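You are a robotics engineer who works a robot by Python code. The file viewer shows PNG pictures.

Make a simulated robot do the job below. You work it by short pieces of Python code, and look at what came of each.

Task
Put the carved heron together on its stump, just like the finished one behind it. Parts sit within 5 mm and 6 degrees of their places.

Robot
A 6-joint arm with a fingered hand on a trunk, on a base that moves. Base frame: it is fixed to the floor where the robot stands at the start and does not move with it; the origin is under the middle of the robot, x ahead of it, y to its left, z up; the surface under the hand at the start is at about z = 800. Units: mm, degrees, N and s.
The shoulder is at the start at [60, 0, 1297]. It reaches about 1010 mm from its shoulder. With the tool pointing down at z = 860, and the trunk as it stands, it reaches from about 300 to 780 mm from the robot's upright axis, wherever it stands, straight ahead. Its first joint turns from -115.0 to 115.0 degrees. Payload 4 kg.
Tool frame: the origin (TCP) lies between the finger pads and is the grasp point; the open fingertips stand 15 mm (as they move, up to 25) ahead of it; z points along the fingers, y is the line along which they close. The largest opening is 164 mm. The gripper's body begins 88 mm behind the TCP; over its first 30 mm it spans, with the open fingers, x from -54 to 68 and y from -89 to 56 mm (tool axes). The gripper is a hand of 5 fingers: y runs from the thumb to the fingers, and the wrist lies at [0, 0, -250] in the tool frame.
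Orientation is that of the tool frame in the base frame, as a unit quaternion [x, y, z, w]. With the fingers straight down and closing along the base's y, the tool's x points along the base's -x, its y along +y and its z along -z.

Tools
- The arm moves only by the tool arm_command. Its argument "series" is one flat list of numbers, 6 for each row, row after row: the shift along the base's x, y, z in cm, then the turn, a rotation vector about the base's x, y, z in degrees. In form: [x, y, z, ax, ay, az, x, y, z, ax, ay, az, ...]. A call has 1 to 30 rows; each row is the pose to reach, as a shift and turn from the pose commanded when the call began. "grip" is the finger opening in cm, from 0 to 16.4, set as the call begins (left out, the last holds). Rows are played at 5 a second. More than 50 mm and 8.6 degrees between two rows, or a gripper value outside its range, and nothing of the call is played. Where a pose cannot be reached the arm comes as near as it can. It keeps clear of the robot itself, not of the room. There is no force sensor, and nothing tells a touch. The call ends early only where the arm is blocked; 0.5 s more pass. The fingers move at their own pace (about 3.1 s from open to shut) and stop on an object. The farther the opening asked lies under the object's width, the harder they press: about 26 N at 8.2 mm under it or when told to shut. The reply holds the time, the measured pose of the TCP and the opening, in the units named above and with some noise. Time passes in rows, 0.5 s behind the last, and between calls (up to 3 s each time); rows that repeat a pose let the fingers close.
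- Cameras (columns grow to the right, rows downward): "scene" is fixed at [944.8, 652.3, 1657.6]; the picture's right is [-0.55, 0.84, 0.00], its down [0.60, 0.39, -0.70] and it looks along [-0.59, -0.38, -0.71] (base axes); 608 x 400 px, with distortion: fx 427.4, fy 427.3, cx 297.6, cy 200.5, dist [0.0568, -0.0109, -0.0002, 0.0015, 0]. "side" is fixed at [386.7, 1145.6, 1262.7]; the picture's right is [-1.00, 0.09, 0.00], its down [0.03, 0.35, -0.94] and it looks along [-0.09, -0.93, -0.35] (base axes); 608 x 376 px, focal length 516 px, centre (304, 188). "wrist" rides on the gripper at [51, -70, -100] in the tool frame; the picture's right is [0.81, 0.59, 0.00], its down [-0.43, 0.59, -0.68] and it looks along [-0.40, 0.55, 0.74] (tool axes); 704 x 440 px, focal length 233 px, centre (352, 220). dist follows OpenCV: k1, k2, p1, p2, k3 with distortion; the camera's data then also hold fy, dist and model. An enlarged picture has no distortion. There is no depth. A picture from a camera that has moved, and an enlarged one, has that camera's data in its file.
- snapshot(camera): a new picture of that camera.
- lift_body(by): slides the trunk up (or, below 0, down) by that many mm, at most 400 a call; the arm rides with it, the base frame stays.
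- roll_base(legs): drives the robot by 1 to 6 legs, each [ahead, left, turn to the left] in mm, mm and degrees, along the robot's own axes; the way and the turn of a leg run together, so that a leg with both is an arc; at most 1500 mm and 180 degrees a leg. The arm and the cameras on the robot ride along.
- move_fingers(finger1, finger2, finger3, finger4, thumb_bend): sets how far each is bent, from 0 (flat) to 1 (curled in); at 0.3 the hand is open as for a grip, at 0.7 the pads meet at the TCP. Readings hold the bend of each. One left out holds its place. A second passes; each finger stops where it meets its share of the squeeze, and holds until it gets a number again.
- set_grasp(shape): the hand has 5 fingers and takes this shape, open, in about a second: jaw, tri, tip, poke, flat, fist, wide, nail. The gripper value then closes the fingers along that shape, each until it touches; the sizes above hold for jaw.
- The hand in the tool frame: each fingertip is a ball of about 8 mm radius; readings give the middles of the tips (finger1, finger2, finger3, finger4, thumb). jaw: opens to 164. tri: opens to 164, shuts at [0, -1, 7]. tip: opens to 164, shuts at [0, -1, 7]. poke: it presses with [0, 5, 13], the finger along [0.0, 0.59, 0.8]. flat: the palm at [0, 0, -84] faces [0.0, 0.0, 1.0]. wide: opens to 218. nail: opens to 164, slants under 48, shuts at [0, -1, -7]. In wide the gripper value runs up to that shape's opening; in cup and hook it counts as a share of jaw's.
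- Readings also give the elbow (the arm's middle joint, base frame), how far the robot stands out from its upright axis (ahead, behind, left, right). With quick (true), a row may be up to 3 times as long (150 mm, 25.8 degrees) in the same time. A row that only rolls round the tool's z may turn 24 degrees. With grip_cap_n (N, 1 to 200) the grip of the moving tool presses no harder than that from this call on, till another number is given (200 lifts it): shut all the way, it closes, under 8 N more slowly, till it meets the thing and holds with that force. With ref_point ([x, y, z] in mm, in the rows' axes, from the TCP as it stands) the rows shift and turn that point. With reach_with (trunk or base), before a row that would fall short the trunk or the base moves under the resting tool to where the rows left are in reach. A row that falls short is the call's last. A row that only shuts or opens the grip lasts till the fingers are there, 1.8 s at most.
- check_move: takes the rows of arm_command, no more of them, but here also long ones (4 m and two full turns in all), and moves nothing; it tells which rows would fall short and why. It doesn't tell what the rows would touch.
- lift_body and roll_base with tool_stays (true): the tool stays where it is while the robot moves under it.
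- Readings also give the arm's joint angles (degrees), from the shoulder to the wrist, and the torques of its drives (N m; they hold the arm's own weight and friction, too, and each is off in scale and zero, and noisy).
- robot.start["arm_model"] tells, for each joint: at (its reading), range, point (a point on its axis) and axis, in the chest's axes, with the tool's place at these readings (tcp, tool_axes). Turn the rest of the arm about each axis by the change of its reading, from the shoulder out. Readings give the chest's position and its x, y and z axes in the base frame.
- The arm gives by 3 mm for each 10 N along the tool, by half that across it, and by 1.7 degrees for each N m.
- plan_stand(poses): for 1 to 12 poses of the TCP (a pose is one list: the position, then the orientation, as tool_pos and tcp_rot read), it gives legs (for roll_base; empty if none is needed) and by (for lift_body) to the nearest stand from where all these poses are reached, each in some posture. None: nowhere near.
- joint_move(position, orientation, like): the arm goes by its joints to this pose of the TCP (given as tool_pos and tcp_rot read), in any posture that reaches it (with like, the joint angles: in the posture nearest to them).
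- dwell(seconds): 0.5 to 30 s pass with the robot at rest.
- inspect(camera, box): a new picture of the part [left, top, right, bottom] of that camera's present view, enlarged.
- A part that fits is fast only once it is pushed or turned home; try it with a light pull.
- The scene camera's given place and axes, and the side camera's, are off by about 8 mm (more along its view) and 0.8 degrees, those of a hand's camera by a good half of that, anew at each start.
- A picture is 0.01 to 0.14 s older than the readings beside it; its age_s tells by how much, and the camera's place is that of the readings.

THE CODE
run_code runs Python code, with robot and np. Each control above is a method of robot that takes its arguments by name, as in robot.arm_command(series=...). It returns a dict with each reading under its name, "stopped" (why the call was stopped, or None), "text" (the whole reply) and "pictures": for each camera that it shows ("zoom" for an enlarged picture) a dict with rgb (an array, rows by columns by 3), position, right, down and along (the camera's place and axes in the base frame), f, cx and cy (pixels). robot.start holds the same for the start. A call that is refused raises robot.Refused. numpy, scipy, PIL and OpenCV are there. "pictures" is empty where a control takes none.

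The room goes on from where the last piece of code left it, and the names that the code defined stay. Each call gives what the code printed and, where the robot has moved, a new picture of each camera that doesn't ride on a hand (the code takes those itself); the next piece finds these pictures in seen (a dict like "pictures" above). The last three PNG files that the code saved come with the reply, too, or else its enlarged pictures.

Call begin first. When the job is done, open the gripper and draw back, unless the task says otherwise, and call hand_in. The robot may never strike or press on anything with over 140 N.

Request:
begin()

```text
The code runs in /workdir/runs/start0.
clock: 0.0
tool_pos: [385.4, 461.0, 1083.3]
tcp_rot: [0.0, 1.0, -0.001, 0.0]
gripper_width: 164.1
shape: jaw
bend: [0.3, 0.3, 0.3, 0.3, 0.3]
fingertips: [[85.0, -28.4, 7.5], [52.7, 72.0, 6.9], [-53.3, 72.6, 6.6], [-85.4, -28.5, 7.3], [-0.1, -90.4, 7.4]]
joint angles: [-54.8, 33.5, 0.0, 97.1, 0.1, 49.3, -35.3]
joint torques: [-0.27, -22.04, -1.71, -10.62, 0.35, -0.15, -0.55]
elbow: [191.2, 188.6, 1568.8]
trunk travel left (down, up): [-825.0, 165.0]
robot x, y, heading: [-1.4, 1.0, 0.1]
stands out: [481.0, 308.0, 545.0, 308.0]
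chest position: [1.2, 2.8, 1296.2]
chest axes: [[1.0, 0.0, -0.0009], [0.0, 1.0, -0.0026], [0.0009, 0.0026, 1.0]]
at 0 s; pictures: scene, side
```

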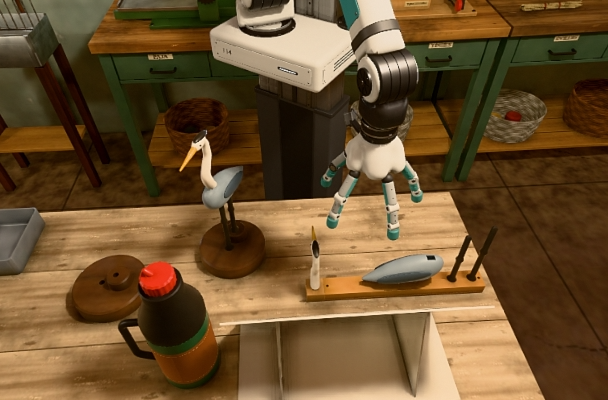

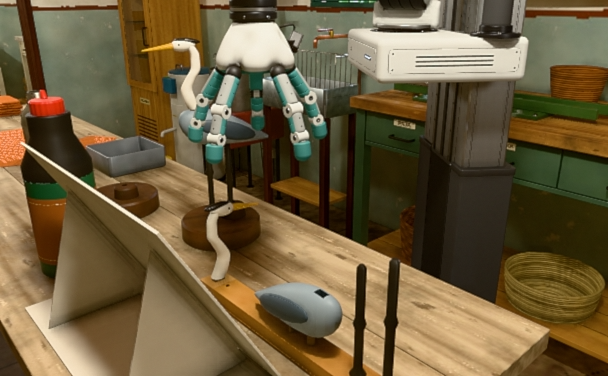

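```python
from PIL import Image
import json
print(robot.start.keys())
print(robot.start['arm_model'])
for k,v in robot.start['pictures'].items():
    print(k,{a:b for a,b in v.items() if a!='rgb'})
def save(p,name,scale=1):
    im=Image.fromarray(p['rgb'] if isinstance(p,dict) else p)
    if scale!=1: im=im.resize((int(im.width*scale),int(im.height*scale)),Image.LANCZOS)
    im.save(name)
r=robot.snapshot(camera='wrist'); print(r['text']); save(r['pictures']['wrist'],'w.png',1.5)
print({a:b for a,b in r['pictures']['wrist'].items() if a!='rgb'})
r=robot.inspect(camera='scene',box=[280,200,520,320]); save(r['pictures']['zoom'],'z1.png'); print(r['pictures']['zoom']['rgb'].shape)
print({a:b for a,b in r['pictures']['zoom'].items() if a!='rgb'})
r=robot.inspect(camera='scene',box=[50,120,290,330]); save(r['pictures']['zoom'],'z2.png')
```

```text
dict_keys(['stopped', 'text', 'clock', 'tool_pos', 'tcp_rot', 'gripper_width', 'shape', 'bend', 'fingertips', 'joint angles', 'joint torques', 'elbow', 'trunk travel left (down, up)', 'robot x, y, heading', 'stands out', 'chest position', 'chest axes', 'pictures', 'arm_model'])
{'at': [-54.76, 33.54, 0.0, 97.05, 0.06, 49.33, -35.28], 'range': [[-112.0, 112.0], [-18.0, 155.0], [0.0, 0.0], [2.0, 147.0], [-164.0, 164.0], [-81.0, 81.0], [-172.0, 172.0]], 'point': [[59.0, -3.1, -99.6], [58.9, -3.4, 0.4], [92.5, 44.2, 88.7], [189.8, 181.7, 273.5], [261.2, 282.7, 219.2], [381.7, 453.7, 40.9], [381.8, 454.0, -29.1]], 'axis': [[0.0009, 0.0026, -1.0], [-0.8168, 0.577, 0.0008], [0.0, 0.0, 0.0], [-0.8168, 0.577, 0.0008], [0.4387, 0.6219, -0.6487], [-0.8164, 0.5775, 0.0016], [0.0009, 0.0041, -1.0]], 'slides': [False, False, False, False, False, False, False], 'tcp': [382.0, 454.7, -209.1], 'tool_axes': [[-1.0, -0.0001, -0.0009], [-0.0001, 1.0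, 0.0041], [0.0009, 0.0041, -1.0]]}
scene {'position': array([ 944.8,  652.3, 1657.6]), 'right': array([-0.5478,  0.8366,  0.    ]), 'down': array([ 0.5979,  0.3915, -0.6995]), 'along': array([-0.5852, -0.3832, -0.7147]), 'f': 427.4, 'cx': 297.6, 'cy': 200.5, 'fy': 427.3, 'dist': array([ 0.0568, -0.0109, -0.0002,  0.0015,  0.    ]), 'model': 'radial', 'age_s': 0.06}
wrist {'position': array([ 334.2,  391.3, 1183.6]), 'right': array([-0.8085,  0.5886,  0.0015]), 'down': array([0.4346, 0.5952, 0.676 ]), 'along': array([ 0.397 ,  0.5472, -0.7369]), 'f': 232.6, 'cx': 352.0, 'cy': 220.0, 'age_s': 0.035}
side {'position': array([ 386.7, 1145.6, 1262.7]), 'right': array([-0.9958,  0.0921,  0.    ]), 'down': array([ 0.032 ,  0.3462, -0.9376]), 'along': array([-0.0863, -0.9336, -0.3477]), 'f': 516.5, 'cx': 304.0, 'cy': 188.0, 'age_s': 0.073}
taken
{'position': array([ 334.2,  391.3, 1183.6]), 'right': array([-0.8085,  0.5886,  0.0015]), 'down': array([0.4346, 0.5952, 0.676 ]), 'along': array([ 0.397 ,  0.5472, -0.7369]), 'f': 232.6, 'cx': 352.0, 'cy': 220.0, 'age_s': 0.035}
(397, 608, 3)
{'position': array([ 944.8,  652.3, 1657.6]), 'right': array([-0.5478,  0.8366,  0.    ]), 'down': array([ 0.5979,  0.3915, -0.6995]), 'along': array([-0.5852, -0.3832, -0.7147]), 'f': 1098.9, 'cx': 45.3, 'cy': 45.8, 'age_s': 0.06}
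at 0 s; pictures: w.png, z1.png, z2.png
```

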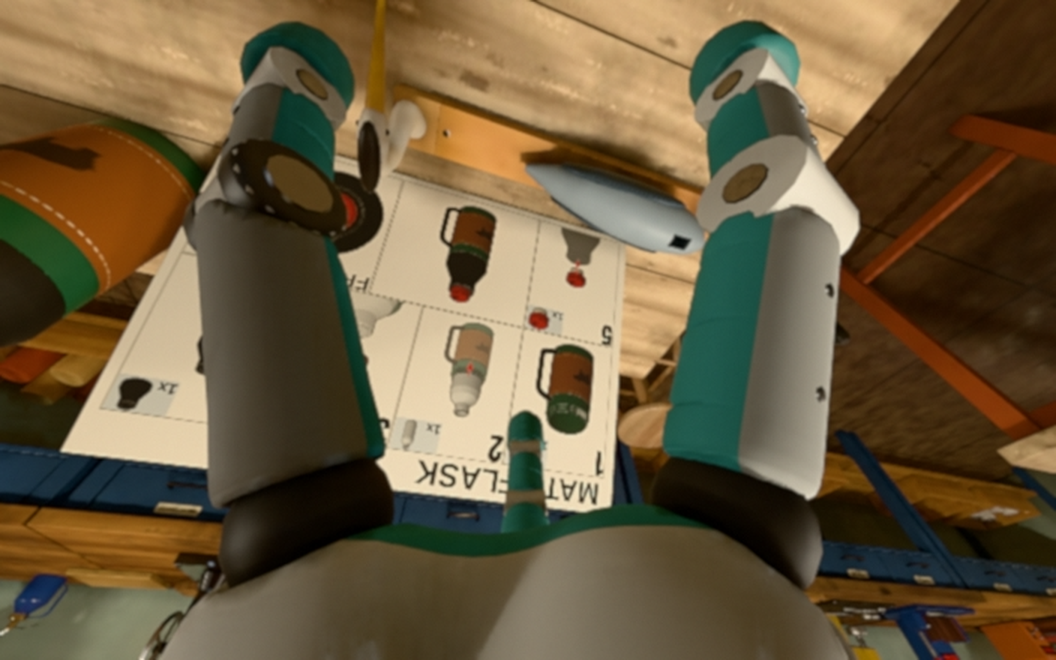

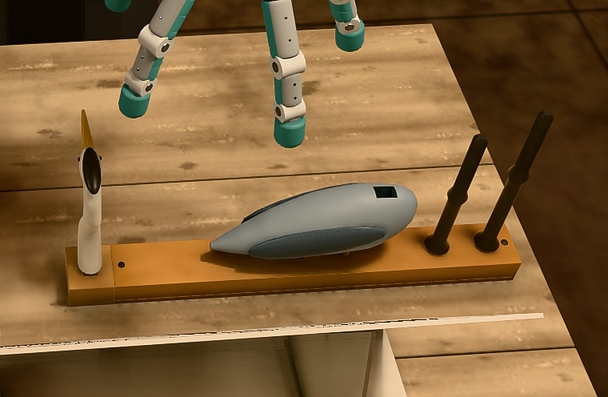

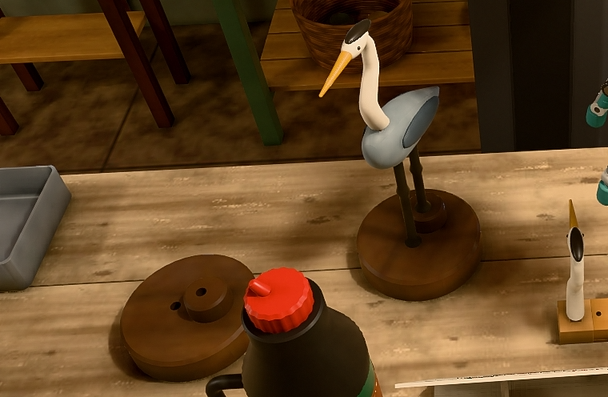

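```python
Z={}
def zoom(cam,box,name,scale=1.5):
    r=robot.inspect(camera=cam,box=box); p=r['pictures']['zoom']; Z[name]=p; save(p,name+'.png',scale); print(name,p['rgb'].shape,p['f'],p['cx'],p['cy']); return p
zoom('scene',[60,240,165,330],'s_stump')
zoom('scene',[165,120,285,285],'s_model')
zoom('side',[100,25,280,260],'d_model')
```

```text
s_stump (397, 608, 3) 1896.3 1115.4 -172.9
s_model (397, 608, 3) 1029.4 478.1 193.5
d_model (376, 608, 3) 826.4 486.4 260.8
at 0 s; pictures: s_stump.png, s_model.png, d_model.png
```

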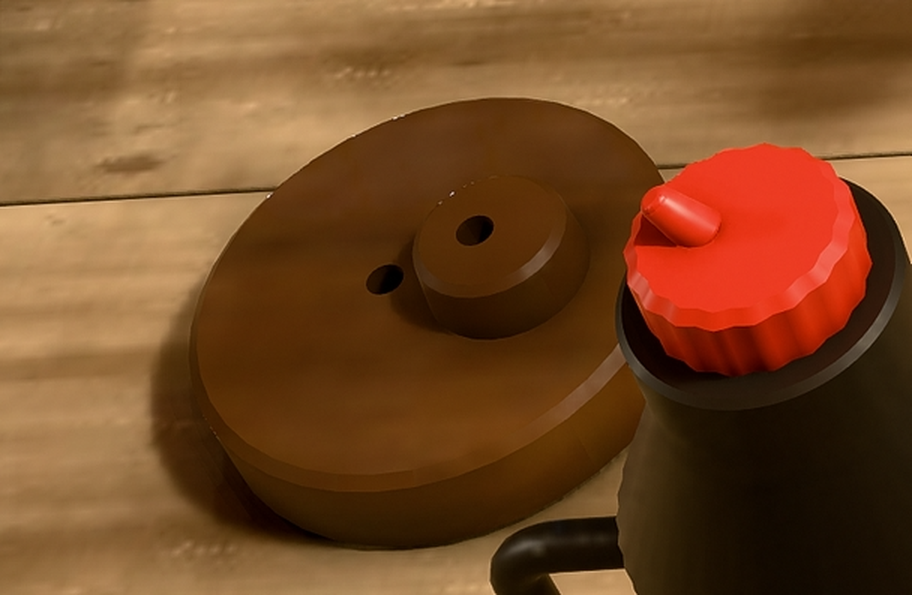

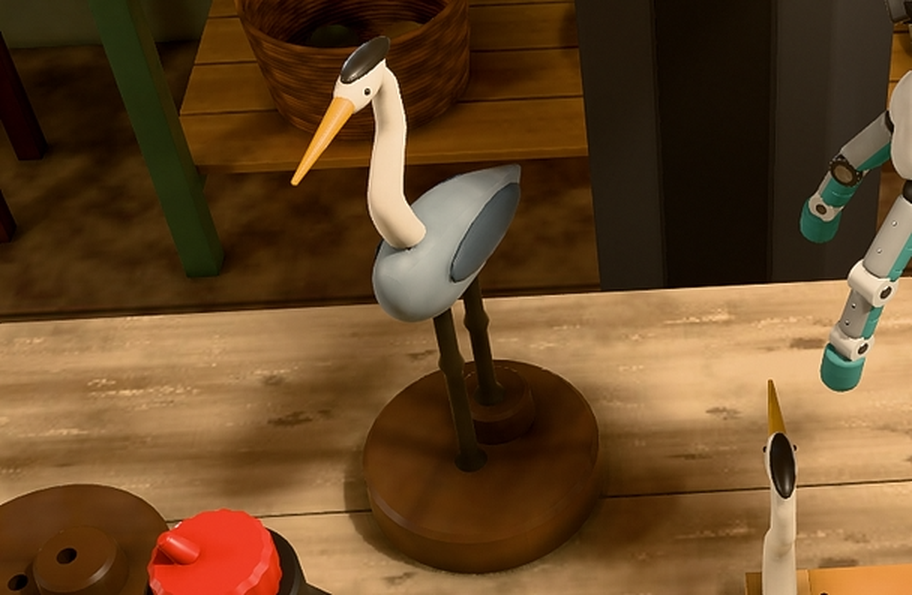

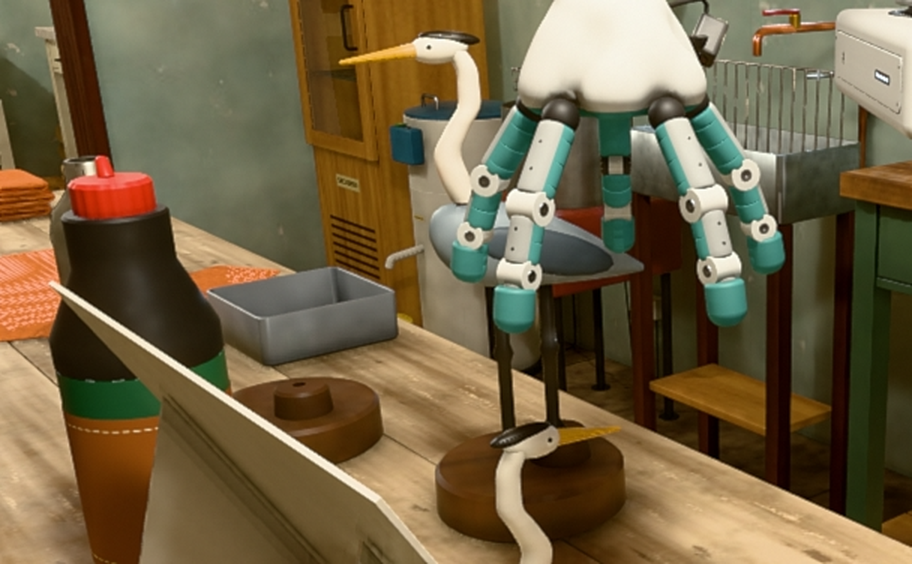

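```python
zoom('side',[180,180,420,376],'d_rack')
zoom('side',[80,160,180,230],'d_stump')
zoom('scene',[410,215,510,305],'s_legs')
```

```text
d_rack (376, 608, 3) 990.9 311.7 15.3
d_stump (376, 608, 3) 2774.5 1238.6 150.4
s_legs (397, 608, 3) 1896.3 -407.5 -63.8
at 0 s; pictures: d_rack.png, d_stump.png, s_legs.png
```

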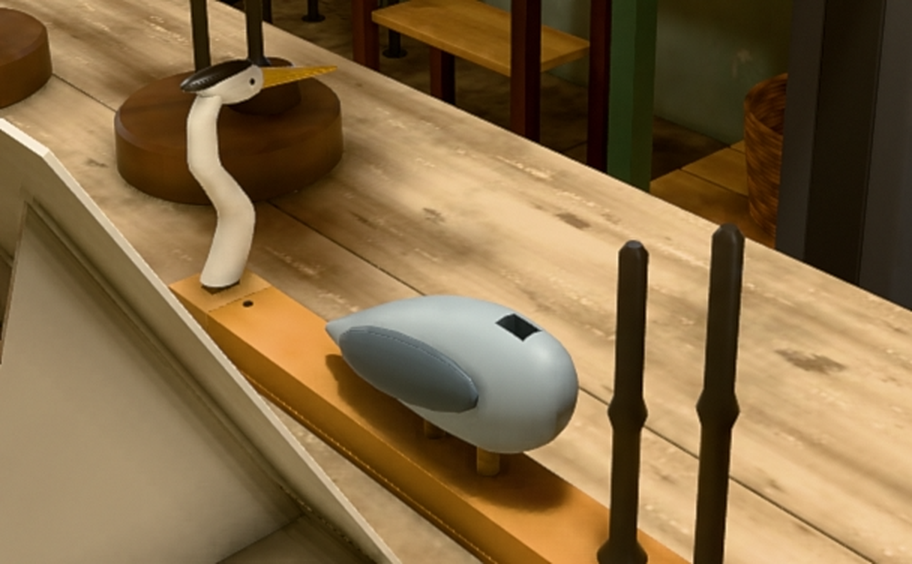

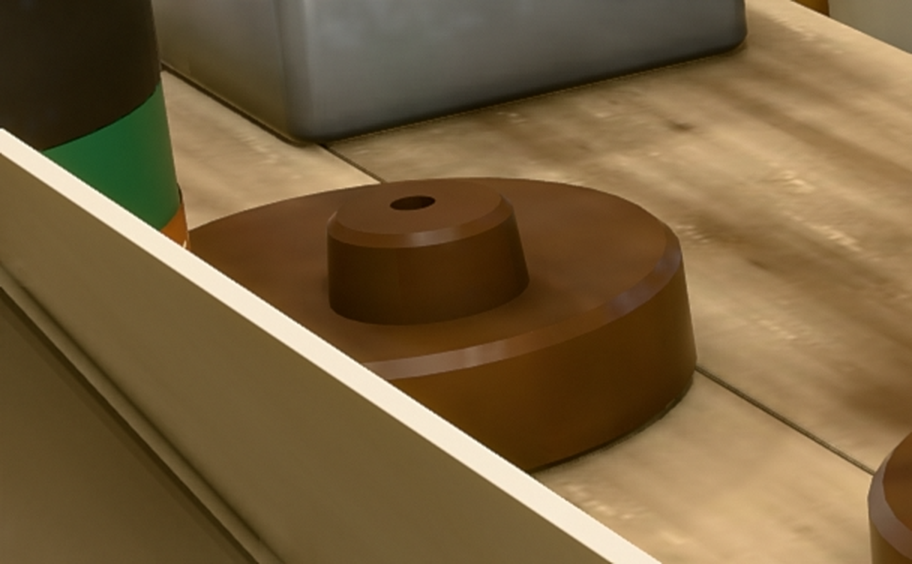

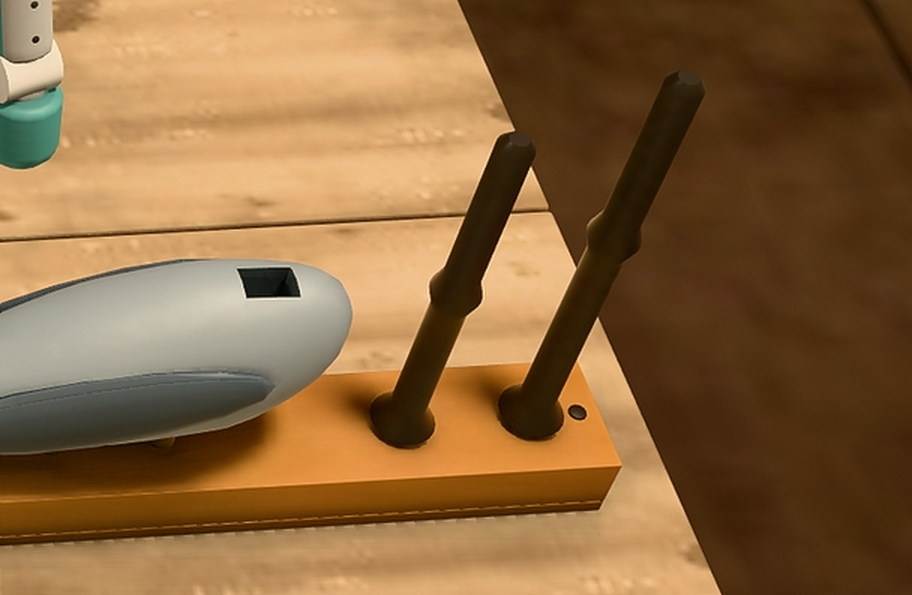

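```python
import cv2
from scipy.spatial.transform import Rotation as Rot
np.set_printoptions(precision=1,suppress=True,linewidth=160)
def ray(p,u,v,s=1.5):
    u=u/s;v=v/s
    x=(u-p['cx'])/p['f']; y=(v-p['cy'])/p.get('fy',p['f'])
    if 'dist' in p:
        x,y=cv2.undistortPoints(np.array([[[x,y]]],float),np.eye(3),np.array(p['dist'],float))[0,0]
    d=np.array(p['along'])+x*np.array(p['right'])+y*np.array(p['down'])
    return np.array(p['position'],float),d/np.linalg.norm(d)
def tri(*rays):
    A=np.zeros((3,3));b=np.zeros(3)
    for o,d in rays:
        M=np.eye(3)-np.outer(d,d);A+=M;b+=M@o
    X=np.linalg.solve(A,b)
    return X,np.array([np.linalg.norm(np.cross(X-o,d)) for o,d in rays])
def onz(r,z):
    o,d=r; return o+d*(z-o[2])/d[2]
def proj(p,X,s=1.5):
    v=np.array(X,float)-p['position']; z=v@p['along']
    x=v@p['right']/z;y=v@p['down']/z
    if 'dist' in p:
        k=p['dist'];r2=x*x+y*y;f=1+k[0]*r2+k[1]*r2*r2
        x,y=x*f+2*k[2]*x*y+k[3]*(r2+2*x*x),y*f+k[2]*(r2+2*y*y)+2*k[3]*x*y
    return np.array([(x*p['f']+p['cx'])*s,(y*p.get('fy',p['f'])+p['cy'])*s])
print('upper hole',tri(ray(Z['s_stump'],475,230),ray(Z['d_stump'],412,203)))
print('short top',tri(ray(Z['s_legs'],516,138),ray(Z['d_rack'],633,243)))
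print('long top',tri(ray(Z['s_legs'],686,78),ray(Z['d_rack'],728,228)))
print('short knee',tri(ray(Z['s_legs'],455,292),ray(Z['d_rack'],628,412)))
print('long knee',tri(ray(Z['s_legs'],613,238),ray(Z['d_rack'],717,408)))
print('short foot',tri(ray(Z['s_legs'],402,420),ray(Z['d_rack'],622,560)))
print('socket',tri(ray(Z['s_legs'],269,282),ray(Z['d_rack'],519,326)))
print('model beak',tri(ray(Z['s_model'],294,184),ray(Z['d_model'],340,62)))
print('model tail',tri(ray(Z['s_model'],518,166),ray(Z['d_model'],642,266)))
print('model neckbase',tri(ray(Z['s_model'],405,238),ray(Z['d_model'],462,200)))
print('rack beak',tri(ray(Z['s_model'],771,380),ray(Z['d_rack'],336,68)))
for z in (825,830,835,840): print(z,onz(ray(Z['s_stump'],384,279),z), onz(ray(Z['s_model'],470,460),z), onz(ray(Z['s_model'],489,395),z+22))
```

```text
upper hole (array([697.6,   5.1, 854.9]), array([5.9, 5.9]))
short top (array([275.7, 634.4, 975.3]), array([2.7, 2.7]))
long top (array([ 248.4,  671.2, 1000.4]), array([2.5, 2.5]))
short knee (array([275.3, 636.1, 897.3]), array([3.1, 3.1]))
long knee (array([248.6, 672.6, 923. ]), array([3., 3.]))
short foot (array([275.2, 637.2, 823.3]), array([2.9, 2.9]))
socket (array([314.2, 584.1, 908.2]), array([3.1, 3.1]))
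model beak (array([ 590.1,  179.4, 1168.9]), array([4.7, 4.7]))
model tail (array([370.1, 120.8, 992.9]), array([5.2, 5.2]))
model neckbase (array([ 511.4,  159.6, 1060.3]), array([4.9, 4.9]))
rack beak (array([392. , 331.4, 930.8]), array([4., 4.]))
825 [724.9 -24.2 825. ] [490.6 153.7 825. ] [451.6 141.5 847. ]
830 [726.2 -20.1 830. ] [493.4 156.7 830. ] [454.7 144.7 852. ]
835 [727.5 -16.1 835. ] [496.1 159.7 835. ] [457.7 147.8 857. ]
840 [728.8 -12.  840. ] [498.8 162.7 840. ] [460.8 151.  862. ]
at 0 s; pictures: none, as the robot has not moved
```

```python
import time
S0=robot.start['pictures']['scene'];D0=robot.start['pictures']['side']
print('flask cap',tri(ray(S0,157,275,1),ray(D0,45,100,1)))
print('flask spout',tri(ray(Z['s_stump'],655,200),ray(Z['d_model'],103,158)))
print('board top far corner',tri(ray(S0,219,324,1),ray(D0,22,143,1)))
for uv in [(0,213),(300,199),(450,192),(541,398),(240,398),(242,325),(440,310),(190,365),(233,262),(315,290),(305,302),(485,292),(45,225),(20,272)]:
    print(uv,onz(ray(S0,*uv,1),800))
print(tri(ray(Z['s_model'],375,45),ray(Z['d_model'],465,36)))
r=robot.dwell(seconds=0.5); print(r['text'])
print([a for a in dir(robot) if not a.startswith('_')])
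```

```text
flask cap (array([ 739.2,  256. , 1099.4]), array([3.8, 3.8]))
flask spout (array([ 747.2,  239.7, 1111.3]), array([4.8, 4.8]))
board top far corner (array([ 736.6,  372.4, 1057.8]), array([3.4, 3.4]))
(0, 213) [ 717.9 -447.7  800. ]
(300, 199) [233.9 194.9 800. ]
(450, 192) [-22.6 535.9 800. ]
(541, 398) [428.8 865.6 800. ]
(240, 398) [746.7 390.2 800. ]
(242, 325) [626.2 298.9 800. ]
(440, 310) [354.5 644.4 800. ]
(190, 365) [751.9 265.4 800. ]
(233, 262) [506.5 175.5 800. ]
(315, 290) [464.1 385.8 800. ]
(305, 302) [503.5 383.3 800. ]
(485, 292) [253.1 713.  800. ]
(45, 225) [ 680.3 -311.9  800. ]
(20, 272) [ 802.  -228.6  800. ]
(array([ 500.3,  153.6, 1184.5]), array([4.9, 4.9]))
clock: 0.5
tool_pos: [385.3, 461.2, 1082.9]
tcp_rot: [0.0, 1.0, -0.001, -0.001]
gripper_width: 164.1
shape: jaw
bend: [0.3, 0.3, 0.3, 0.3, 0.3]
fingertips: [[85.0, -28.4, 7.5], [52.7, 72.0, 6.9], [-53.3, 72.6, 6.6], [-85.4, -28.5, 7.3], [-0.1, -90.4, 7.4]]
joint angles: [-54.8, 33.6, 0.0, 97.0, 0.1, 49.4, -35.3]
joint torques: [-0.1, -22.16, -2.85, -9.7, 0.31, -0.22, -0.68]
elbow: [191.2, 188.6, 1568.8]
trunk travel left (down, up): [-825.0, 165.0]
robot x, y, heading: [-1.4, 1.0, 0.1]
stands out: [480.0, 308.0, 545.0, 308.0]
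chest position: [1.3, 2.9, 1296.2]
chest axes: [[1.0, 0.0, -0.0009], [0.0, 1.0, -0.0027], [0.0009, 0.0027, 1.0]]
['Refused', 'start']
at 1 s; pictures: scene, side
```

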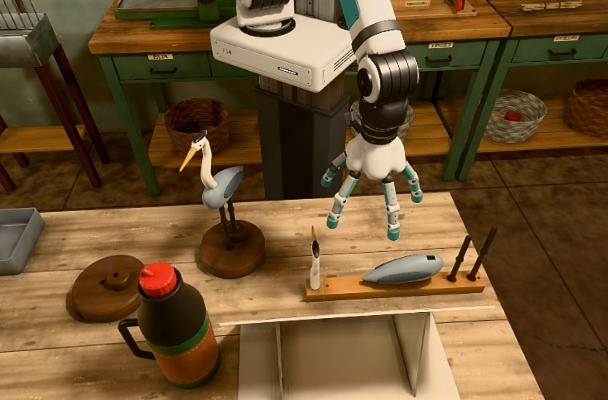

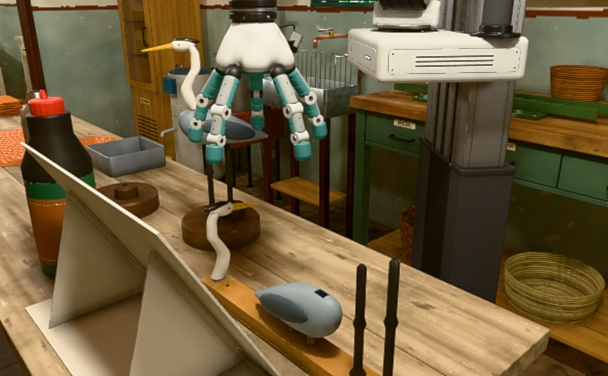

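```python
R0=Rot.from_quat([0,1,0,0])
def RZ(psi): return Rot.from_euler('z',psi,degrees=True)*R0
def meas(r): return np.array(r['tool_pos'],float),Rot.from_quat(r['tcp_rot'])
CMD={'p':np.array([385.35,461.1,1083.1]),'R':RZ(0)}
LAST={}
def brief(r):
    p,R=meas(r); e=(R*R0.inv()).as_rotvec(degrees=True)
    dr=(R*CMD['R'].inv()).as_rotvec(degrees=True)
    print('t',r['clock'],'pos',p,'err',p-CMD['p'],'roterr',np.round(dr,2).tolist(),'w',r['gripper_width'],'stop',r['stopped'])
def rows_to(p1,R1,step=30,astep=6,ease=True):
    p0,Rc=CMD['p'],CMD['R']
    d=np.array(p1,float)-p0; rv=(R1*Rc.inv()).as_rotvec(degrees=True)
    k=1.5 if ease else 1
    n=int(max(1,np.ceil(k*np.linalg.norm(d)/step),np.ceil(k*np.linalg.norm(rv)/astep)))
    s=np.arange(1,n+1)/n
    if ease: s=s*s*(3-2*s)
    return [(p0+d*t,Rot.from_rotvec(rv*t,degrees=True)*Rc) for t in s]
def play(poses,verbose=True,**kw):
    r=None
    while poses:
        ch,poses=poses[:30],poses[30:]
        ser=[]
        for p,R in ch: ser+=list((p-CMD['p'])/10)+list((R*CMD['R'].inv()).as_rotvec(degrees=True))
        r=robot.arm_command(series=[float(x) for x in ser],**kw)
        CMD['p'],CMD['R']=np.array(ch[-1][0],float),ch[-1][1]
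        LAST['r']=r
        if r['stopped']:
            print('STOPPED',r['text']); raise RuntimeError('stopped')
    if verbose: brief(r)
    return r
def goto(p=None,R=None,step=35,astep=7,ease=True,verbose=True,hold=0,**kw):
    p=CMD['p'] if p is None else np.array(p,float); R=CMD['R'] if R is None else R
    if np.isscalar(R): R=RZ(R)
    ps=rows_to(p,R,step,astep,ease); ps+= [ps[-1]]*hold
    return play(ps,verbose=verbose,**kw)
def grip(mm,n=6,**kw): return play([(CMD['p'],CMD['R'])]*n,grip=mm/10,**kw)
def check(p,R):
    if np.isscalar(R): R=RZ(R)
    ser=list((np.array(p,float)-CMD['p'])/10)+list((R*CMD['R'].inv()).as_rotvec(degrees=True))
    return robot.check_move(series=[float(x) for x in ser])['text']
def hstack(ps,name,scale=1):
    ims=[p['rgb'] if isinstance(p,dict) else p for p in ps]; h=max(i.shape[0] for i in ims)
    save(np.hstack([np.pad(i,((0,h-i.shape[0]),(0,0),(0,0))) for i in ims]),name,scale)
def insp(cam,box): return robot.inspect(camera=cam,box=[float(b) for b in box])['pictures']['zoom']
r=grip(14,16); print(r['fingertips'],r['bend'])
a=insp('side',[150,20,360,180]); w1=robot.snapshot(camera='wrist')['pictures']['wrist']
r=robot.set_grasp(shape='tri'); print(r['fingertips'],r['bend'])
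r=grip(14,16); print(r['fingertips'],r['bend'])
b=insp('side',[150,20,360,180]); w2=robot.snapshot(camera='wrist')['pictures']['wrist']
hstack([a,b],'a.png'); hstack([w1,w2],'b.png')
print(r['text'])
```

```text
t 7.7 pos [ 383.4  458.8 1085.9] err [-2.  -2.3  2.8] roterr [-0.11, 0.11, 0.0] w 13.4 stop None
[[14.6, -5.3, 6.7], [8.4, 11.7, 7.1], [-9.5, 11.1, 7.2], [-14.4, -5.0, 6.4], [-0.3, -15.3, 7.2]] [0.67, 0.67, 0.67, 0.67, 0.67]
[[104.2, -34.5, -3.6], [51.2, 69.5, 7.7], [-50.4, 70.2, 8.2], [-103.7, -33.6, -3.1], [-0.5, -88.6, 6.6]] [0.14, 0.32, 0.32, 0.14, 0.32]
t 14.9 pos [ 382.8  458.5 1084.7] err [-2.6 -2.6  1.6] roterr [-0.11, 0.11, 0.0] w 14.9 stop None
[[113.8, -36.5, -10.5], [9.3, 11.6, 5.7], [-8.9, 12.5, 5.4], [-112.7, -37.4, -10.9], [0.1, -14.7, 6.3]] [0.0, 0.67, 0.67, 0.0, 0.66]
clock: 14.9
tool_pos: [382.8, 458.5, 1084.7]
tcp_rot: [0.0, 1.0, -0.001, -0.001]
gripper_width: 14.9
shape: tri
bend: [0.0, 0.67, 0.67, 0.0, 0.66]
fingertips: [[113.8, -36.5, -10.5], [9.3, 11.6, 5.7], [-8.9, 12.5, 5.4], [-112.7, -37.4, -10.9], [0.1, -14.7, 6.3]]
joint angles: [-54.8, 33.3, 0.0, 97.3, 0.1, 49.4, -35.3]
joint torques: [-0.14, -22.54, -1.5, -11.2, 0.14, -0.25, -0.56]
elbow: [189.7, 186.1, 1570.1]
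joints allow a turn about the tool's z of: [200.0, -130.0]
trunk travel left (down, up): [-825.0, 165.0]
robot x, y, heading: [-1.4, 1.0, 0.1]
stands out: [509.0, 308.0, 521.0, 308.0]
chest position: [1.2, 2.8, 1296.2]
chest axes: [[1.0, 0.0, -0.0009], [0.0, 1.0, -0.0026], [0.0009, 0.0026, 1.0]]
at 15 s; pictures: scene, side, a.png, b.png
```

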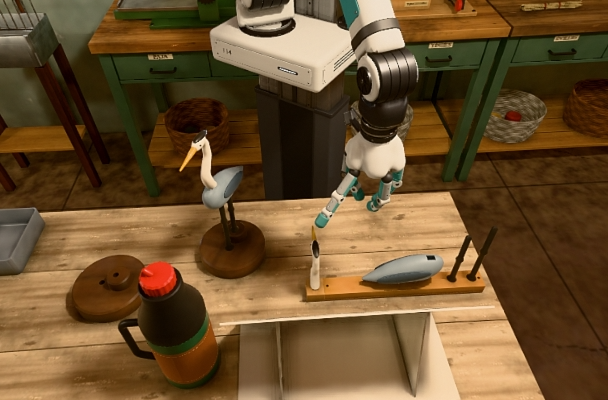

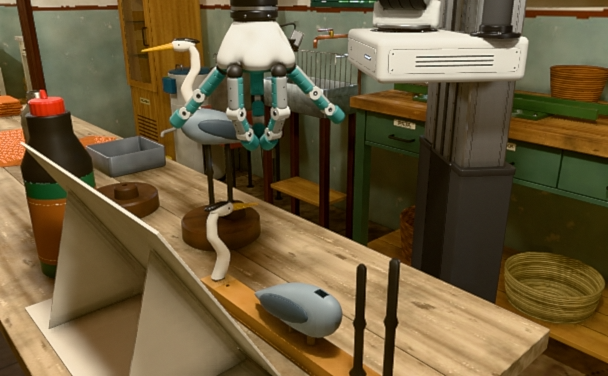

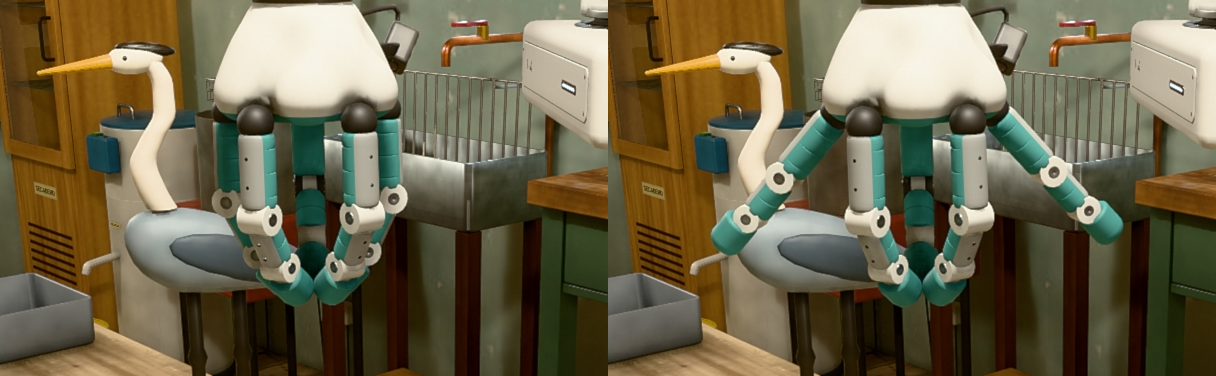

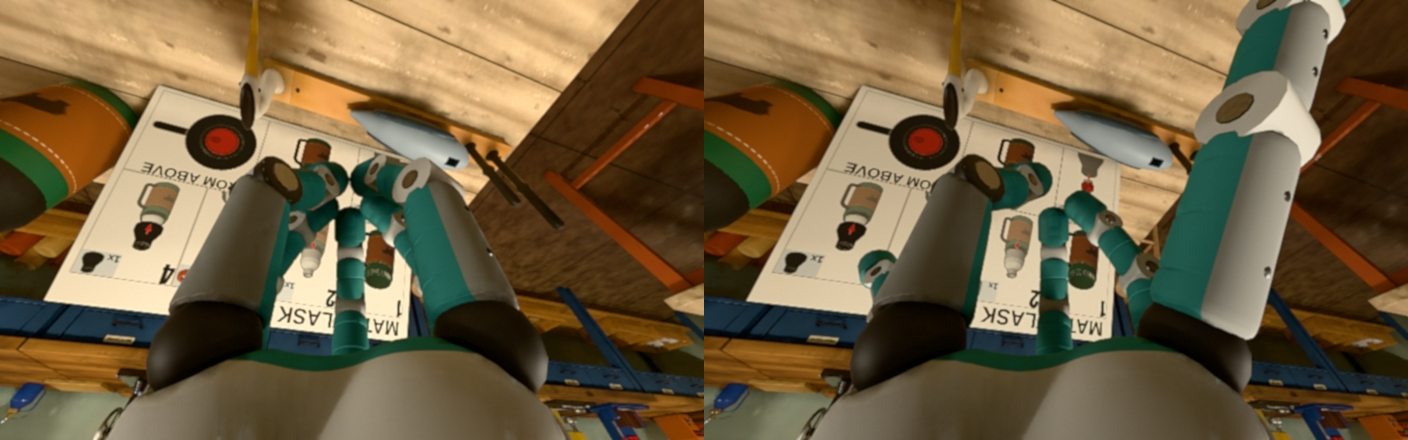

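```python
r=robot.set_grasp(shape='jaw')
r=grip(10,16)
r=robot.lift_body(by=120); print(r['text'])
def avgpose(n=4):
    P=[];Q=[]
    for i in range(n):
        r=robot.dwell(seconds=0.5); p,R=meas(r); P.append(p);Q.append(R.as_quat())
    return np.mean(P,0),Rot.from_quat(Q).mean(),np.std(P,0)
p,R,s=avgpose(6); print(p,(R*R0.inv()).as_rotvec(degrees=True).round(2).tolist(),s.round(2).tolist())
CMD['p']=p.copy(); CMD['R']=RZ(0)
for q,psi in [((248,671,1400),0),((500,300,1400),-30),((550,0,1400),-90),((710,0,1300),-90),((710,0,980),-90),((248,671,980),0),((330,560,870),125),((750,-40,1200),-90)]:
    print(q,psi,check(q,psi))
```

```text
t 22.2 pos [ 382.8  458.5 1084.7] err [-2.6 -2.6  1.6] roterr [-0.11, 0.11, 0.0] w 9.9 stop None
clock: 24.3
tool_pos: [382.6, 459.3, 1204.7]
tcp_rot: [0.0, 1.0, -0.001, -0.001]
gripper_width: 9.9
shape: jaw
bend: [0.68, 0.67, 0.67, 0.68, 0.68]
fingertips: [[12.1, -3.9, 6.8], [7.7, 11.3, 6.7], [-8.1, 10.6, 7.1], [-11.7, -4.1, 6.9], [-0.7, -14.0, 6.6]]
joint angles: [-54.8, 33.3, 0.0, 97.3, 0.1, 49.3, -35.3]
joint torques: [0.38, -22.35, -1.47, -10.12, 0.3, -0.09, -0.59]
elbow: [191.8, 187.3, 1688.9]
trunk travel left (down, up): [-945.0, 45.0]
robot x, y, heading: [-1.4, 1.0, 0.1]
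stands out: [442.0, 308.0, 521.0, 308.0]
chest position: [1.0, 3.4, 1416.6]
chest axes: [[1.0, 0.0, -0.0009], [0.0, 1.0, -0.0027], [0.0009, 0.0027, 1.0]]
[ 382.5  459.1 1205.1] [-0.11, 0.11, 0.0] [0.0, 0.0, 0.05]
(248, 671, 1400) 0 would fall short: row 1 (row 1: joint 5 at its end (1 is at the shoulder); short by 36.0 mm and 1.0 degrees; no clear posture reaches the last pose from here; it does with the base 71.0 mm ahead and 71.0 to the left; it does with the tool turned by [11.0, 11.0, 0.0] degrees about the base axes; with reach_with the robot looks for a place from which the rows are in reach)
fingertips at the last pose, as now bent (base frame): [[236.0, 667.0, 1393.0], [240.0, 682.0, 1393.0], [256.0, 682.0, 1393.0], [260.0, 667.0, 1393.0], [248.0, 657.0, 1393.0]]
(500, 300, 1400) -30 every row is in reach
fingertips at the last pose, as now bent (base frame): [[488.0, 303.0, 1393.0], [499.0, 314.0, 1393.0], [513.0, 306.0, 1393.0], [509.0, 291.0, 1393.0], [493.0, 288.0, 1393.0]]
(550, 0, 1400) -90 every row is in reach
fingertips at the last pose, as now bent (base frame): [[546.0, 12.0, 1393.0], [561.0, 8.0, 1393.0], [561.0, -8.0, 1393.0], [546.0, -12.0, 1393.0], [536.0, 0.0, 1393.0]]
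(710, 0, 1300) -90 every row is in reach
fingertips at the last pose, as now bent (base frame): [[706.0, 12.0, 1293.0], [721.0, 8.0, 1293.0], [721.0, -8.0, 1293.0], [706.0, -12.0, 1293.0], [696.0, 0.0, 1293.0]]
(710, 0, 980) -90 every row is in reach
fingertips at the last pose, as now bent (base frame): [[706.0, 12.0, 973.0], [721.0, 8.0, 973.0], [721.0, -8.0, 973.0], [706.0, -12.0, 973.0], [696.0, 0.0, 973.0]]
(248, 671, 980) 0 every row is in reach
fingertips at the last pose, as now bent (base frame): [[236.0, 667.0, 973.0], [240.0, 682.0, 973.0], [256.0, 682.0, 973.0], [260.0, 667.0, 973.0], [248.0, 657.0, 973.0]]
(330, 560, 870) 125 every row is in reach
fingertips at the last pose, as now bent (base frame): [[341.0, 553.0, 863.0], [326.0, 547.0, 863.0], [317.0, 560.0, 863.0], [327.0, 572.0, 863.0], [342.0, 568.0, 863.0]]
(750, -40, 1200) -90 every row is in reach
fingertips at the last pose, as now bent (base frame): [[746.0, -28.0, 1193.0], [761.0, -32.0, 1193.0], [761.0, -48.0, 1193.0], [746.0, -52.0, 1193.0], [736.0, -40.0, 1193.0]]
at 27 s; pictures: scene, side
```

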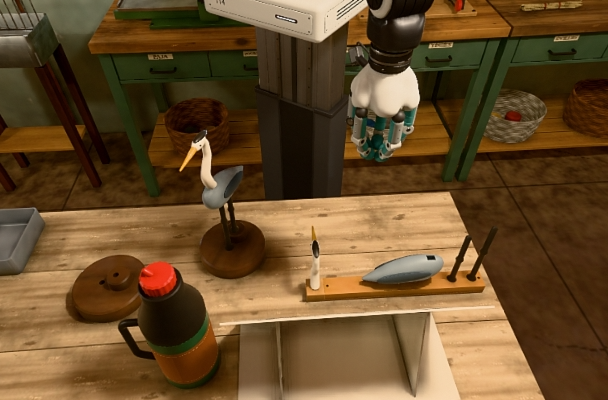

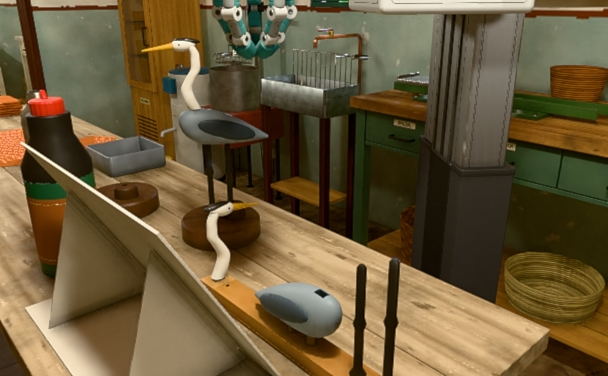

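```python
V=[]
def wsnap(): return robot.snapshot(camera='wrist')['pictures']['wrist']
def wz(p,X,half=37,cam='wrist'):
    u,v=proj(p,X,1); H,W=p['rgb'].shape[:2]
    hw=half*W/H
    u=np.clip(u,hw,W-hw); v=np.clip(v,half,H-half)
    return insp(cam,[u-hw,v-half,u+hw,v+half])
def view(tag,feats={},tiles=True):
    r=robot.dwell(seconds=0.5)
    p=wsnap(); d={'tag':tag,'full':p,'pose':meas(r),'z':{},'tiles':[]}
    for k,X in feats.items():
        u,v=proj(p,X,1)
        if 0<u<704 and 0<v<440 and (np.array(X)-p['position'])@p['along']>0: d['z'][k]=wz(p,X)
    if tiles:
        for b in ([0,0,352,220],[352,0,704,220],[176,0,528,220]): d['tiles'].append(insp('wrist',b))
    V.append(d); return d
sA=onz(ray(robot.start['pictures']['scene'],327.5,286,1),822); sB=onz(ray(Z['s_legs'],577,412),822); print(sA,sB)
FR={'sA':sA,'sB':sB,'stop':[275.7,634.4,975.3],'ltop':[248.4,671.2,1000.4],'sock':[314.2,584.1,908.2]}
t=time.time()
goto([330,560,1090],0); d=view('r0',FR); print(time.time()-t)
save(d['full'],'a.png',1.5); hstack([d['z'][k] for k in ('sA','sB')],'b.png'); hstack([d['z'][k] for k in ('ltop','sock')],'c.png')
print({a:b for a,b in d['z']['sA'].items() if a!='rgb'}); print({a:list(b) if hasattr(b,'__len__') else b for a,b in d['full'].items() if a!='rgb'})
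```

```text
[451.8 411.  822. ] [240.8 688.3 822. ]
t 29.1 pos [ 331.2  561.7 1089.5] err [ 1.2  1.7 -0.5] roterr [-0.23, 0.11, 0.0] w 9.9 stop None
14.026048421859741
{'position': array([ 280.2,  490.2, 1190.3]), 'right': array([-0.8,  0.6,  0. ]), 'down': array([0.4, 0.6, 0.7]), 'along': array([ 0.4,  0.5, -0.7]), 'f': 1382.9, 'cx': 1220.1, 'cy': 1258.2, 'age_s': 0.047}
{'position': [np.float64(280.2), np.float64(490.2), np.float64(1190.3)], 'right': [np.float64(-0.8096), np.float64(0.5871), np.float64(0.0007)], 'down': [np.float64(0.4327), np.float64(0.596), np.float64(0.6764)], 'along': [np.float64(0.3967), np.float64(0.5478), np.float64(-0.7365)], 'f': 232.6, 'cx': 352.0, 'cy': 220.0, 'age_s': 0.047}
at 30 s; pictures: scene, side, a.png, b.png, c.png
```

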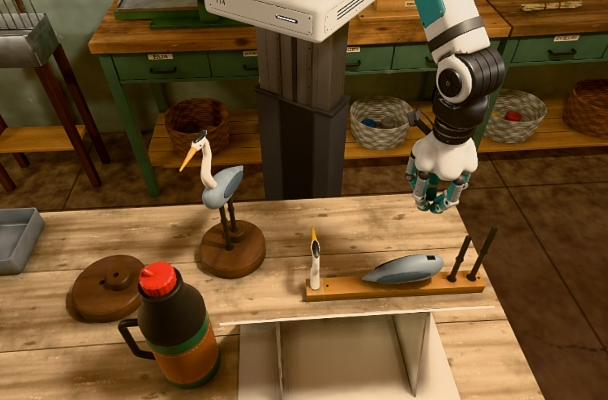

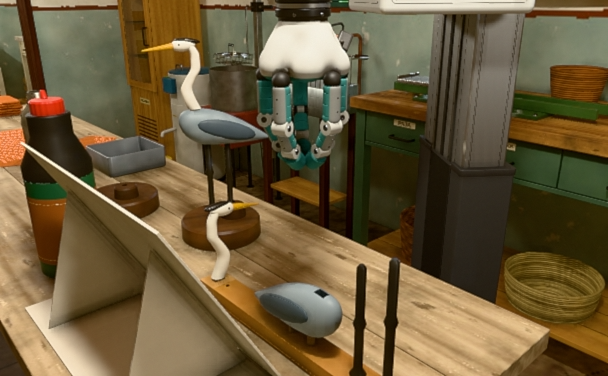

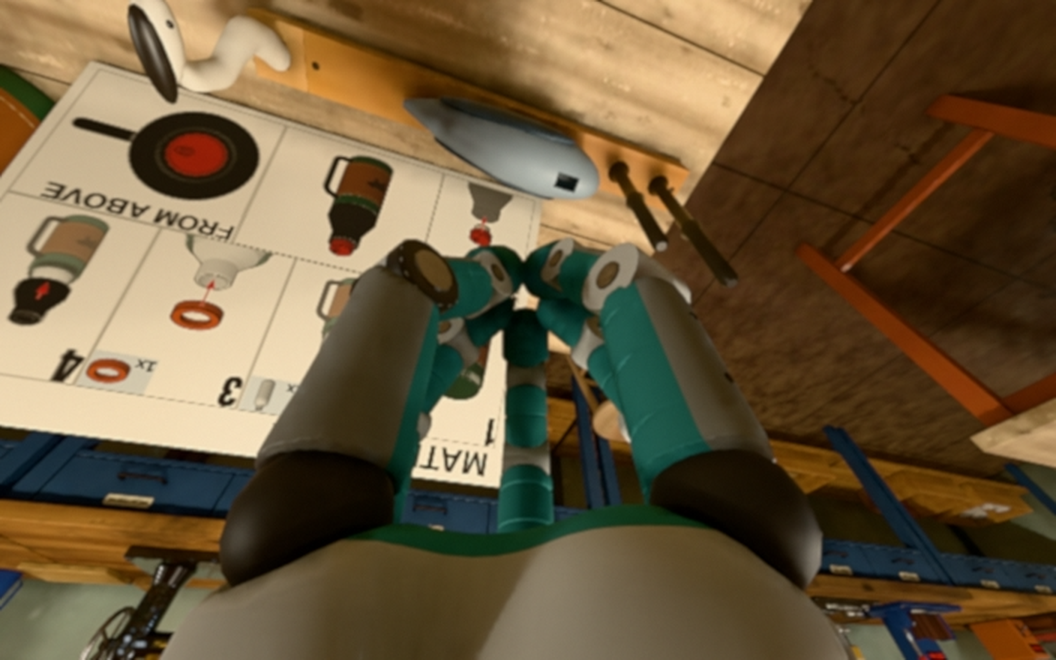

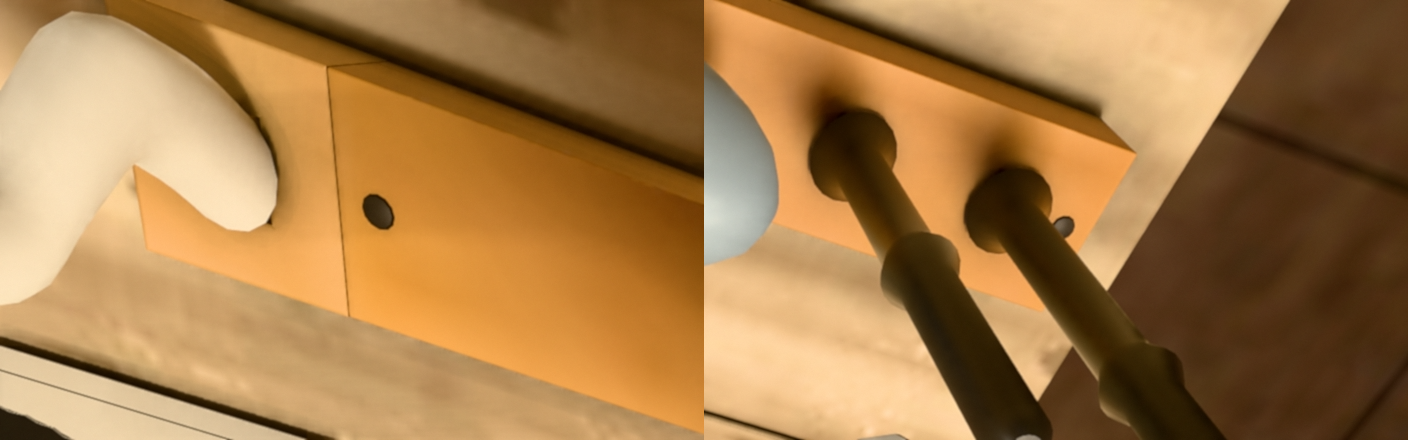

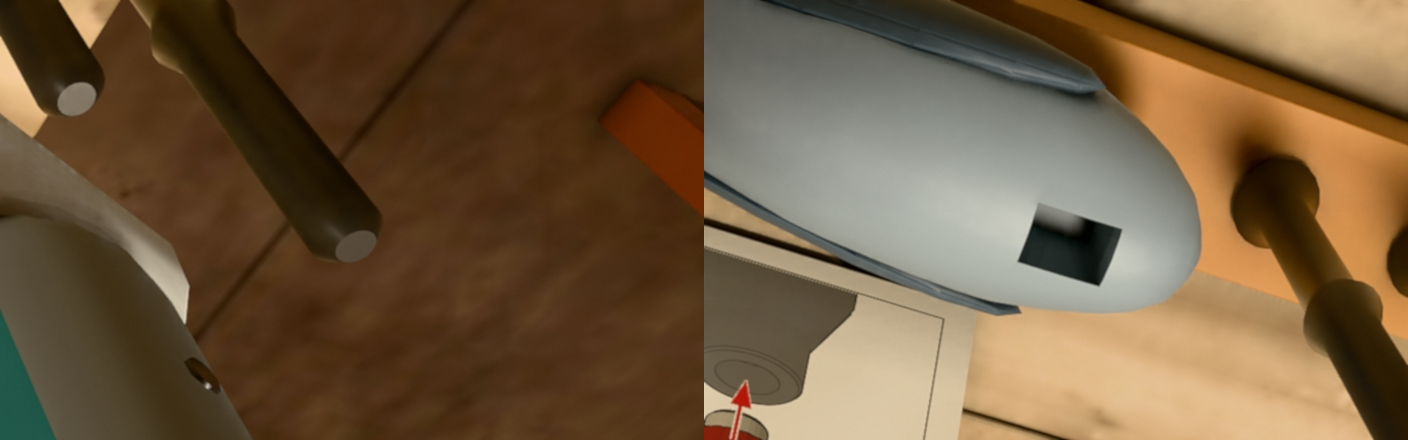

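```python
def TR(psi,tilt=0,side=0):
    # tilt>0 turns the camera's view towards the vertical
    ax=np.array([0.8085,0.5886,0]); 
    return RZ(psi)*Rot.from_rotvec(ax*tilt,degrees=True)*Rot.from_rotvec(np.array([-0.5886,0.8085,0])*side,degrees=True)
print((TR(0,15).apply([-0.397,0.547,0.737])).round(2).tolist())
for i,(p,R) in enumerate([([290,610,1080],RZ(65)),([340,560,1100],RZ(125)),([330,540,1110],TR(-20,15)),([300,620,1090],RZ(-80)),([340,560,1090],RZ(-150)),([400,470,1080],RZ(-190))]):
    goto(p,R); view('r%d'%(i+1),FR)
hstack([V[1]['full'],V[2]['full']],'a.png');hstack([V[3]['full'],V[4]['full']],'b.png');hstack([V[5]['full'],V[6]['full']],'c.png')
```

```text
[0.27, 0.37, -0.89]
t 32.8 pos [ 290.3  609.6 1081. ] err [ 0.3 -0.4  1. ] roterr [-0.32, 0.07, -0.0] w 9.9 stop None
t 36.3 pos [ 340.2  559.2 1098.9] err [ 0.2 -0.8 -1.1] roterr [0.16, 0.3, -0.03] w 9.9 stop None
t 44.0 pos [ 330.4  540.5 1110.4] err [0.4 0.5 0.4] roterr [0.03, -0.13, -0.1] w 9.9 stop None
t 47.5 pos [ 300.   620.5 1090.4] err [0.  0.5 0.4] roterr [0.15, 0.18, -0.02] w 9.9 stop None
t 51.3 pos [ 339.5  560.5 1090.4] err [-0.5  0.5  0.4] roterr [0.19, 0.17, -0.2] w 9.9 stop None
t 54.1 pos [ 400.6  471.1 1080. ] err [0.6 1.1 0. ] roterr [-0.12, -0.1, 0.02] w 9.9 stop None
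at 55 s; pictures: scene, side, a.png, b.png, c.png
```

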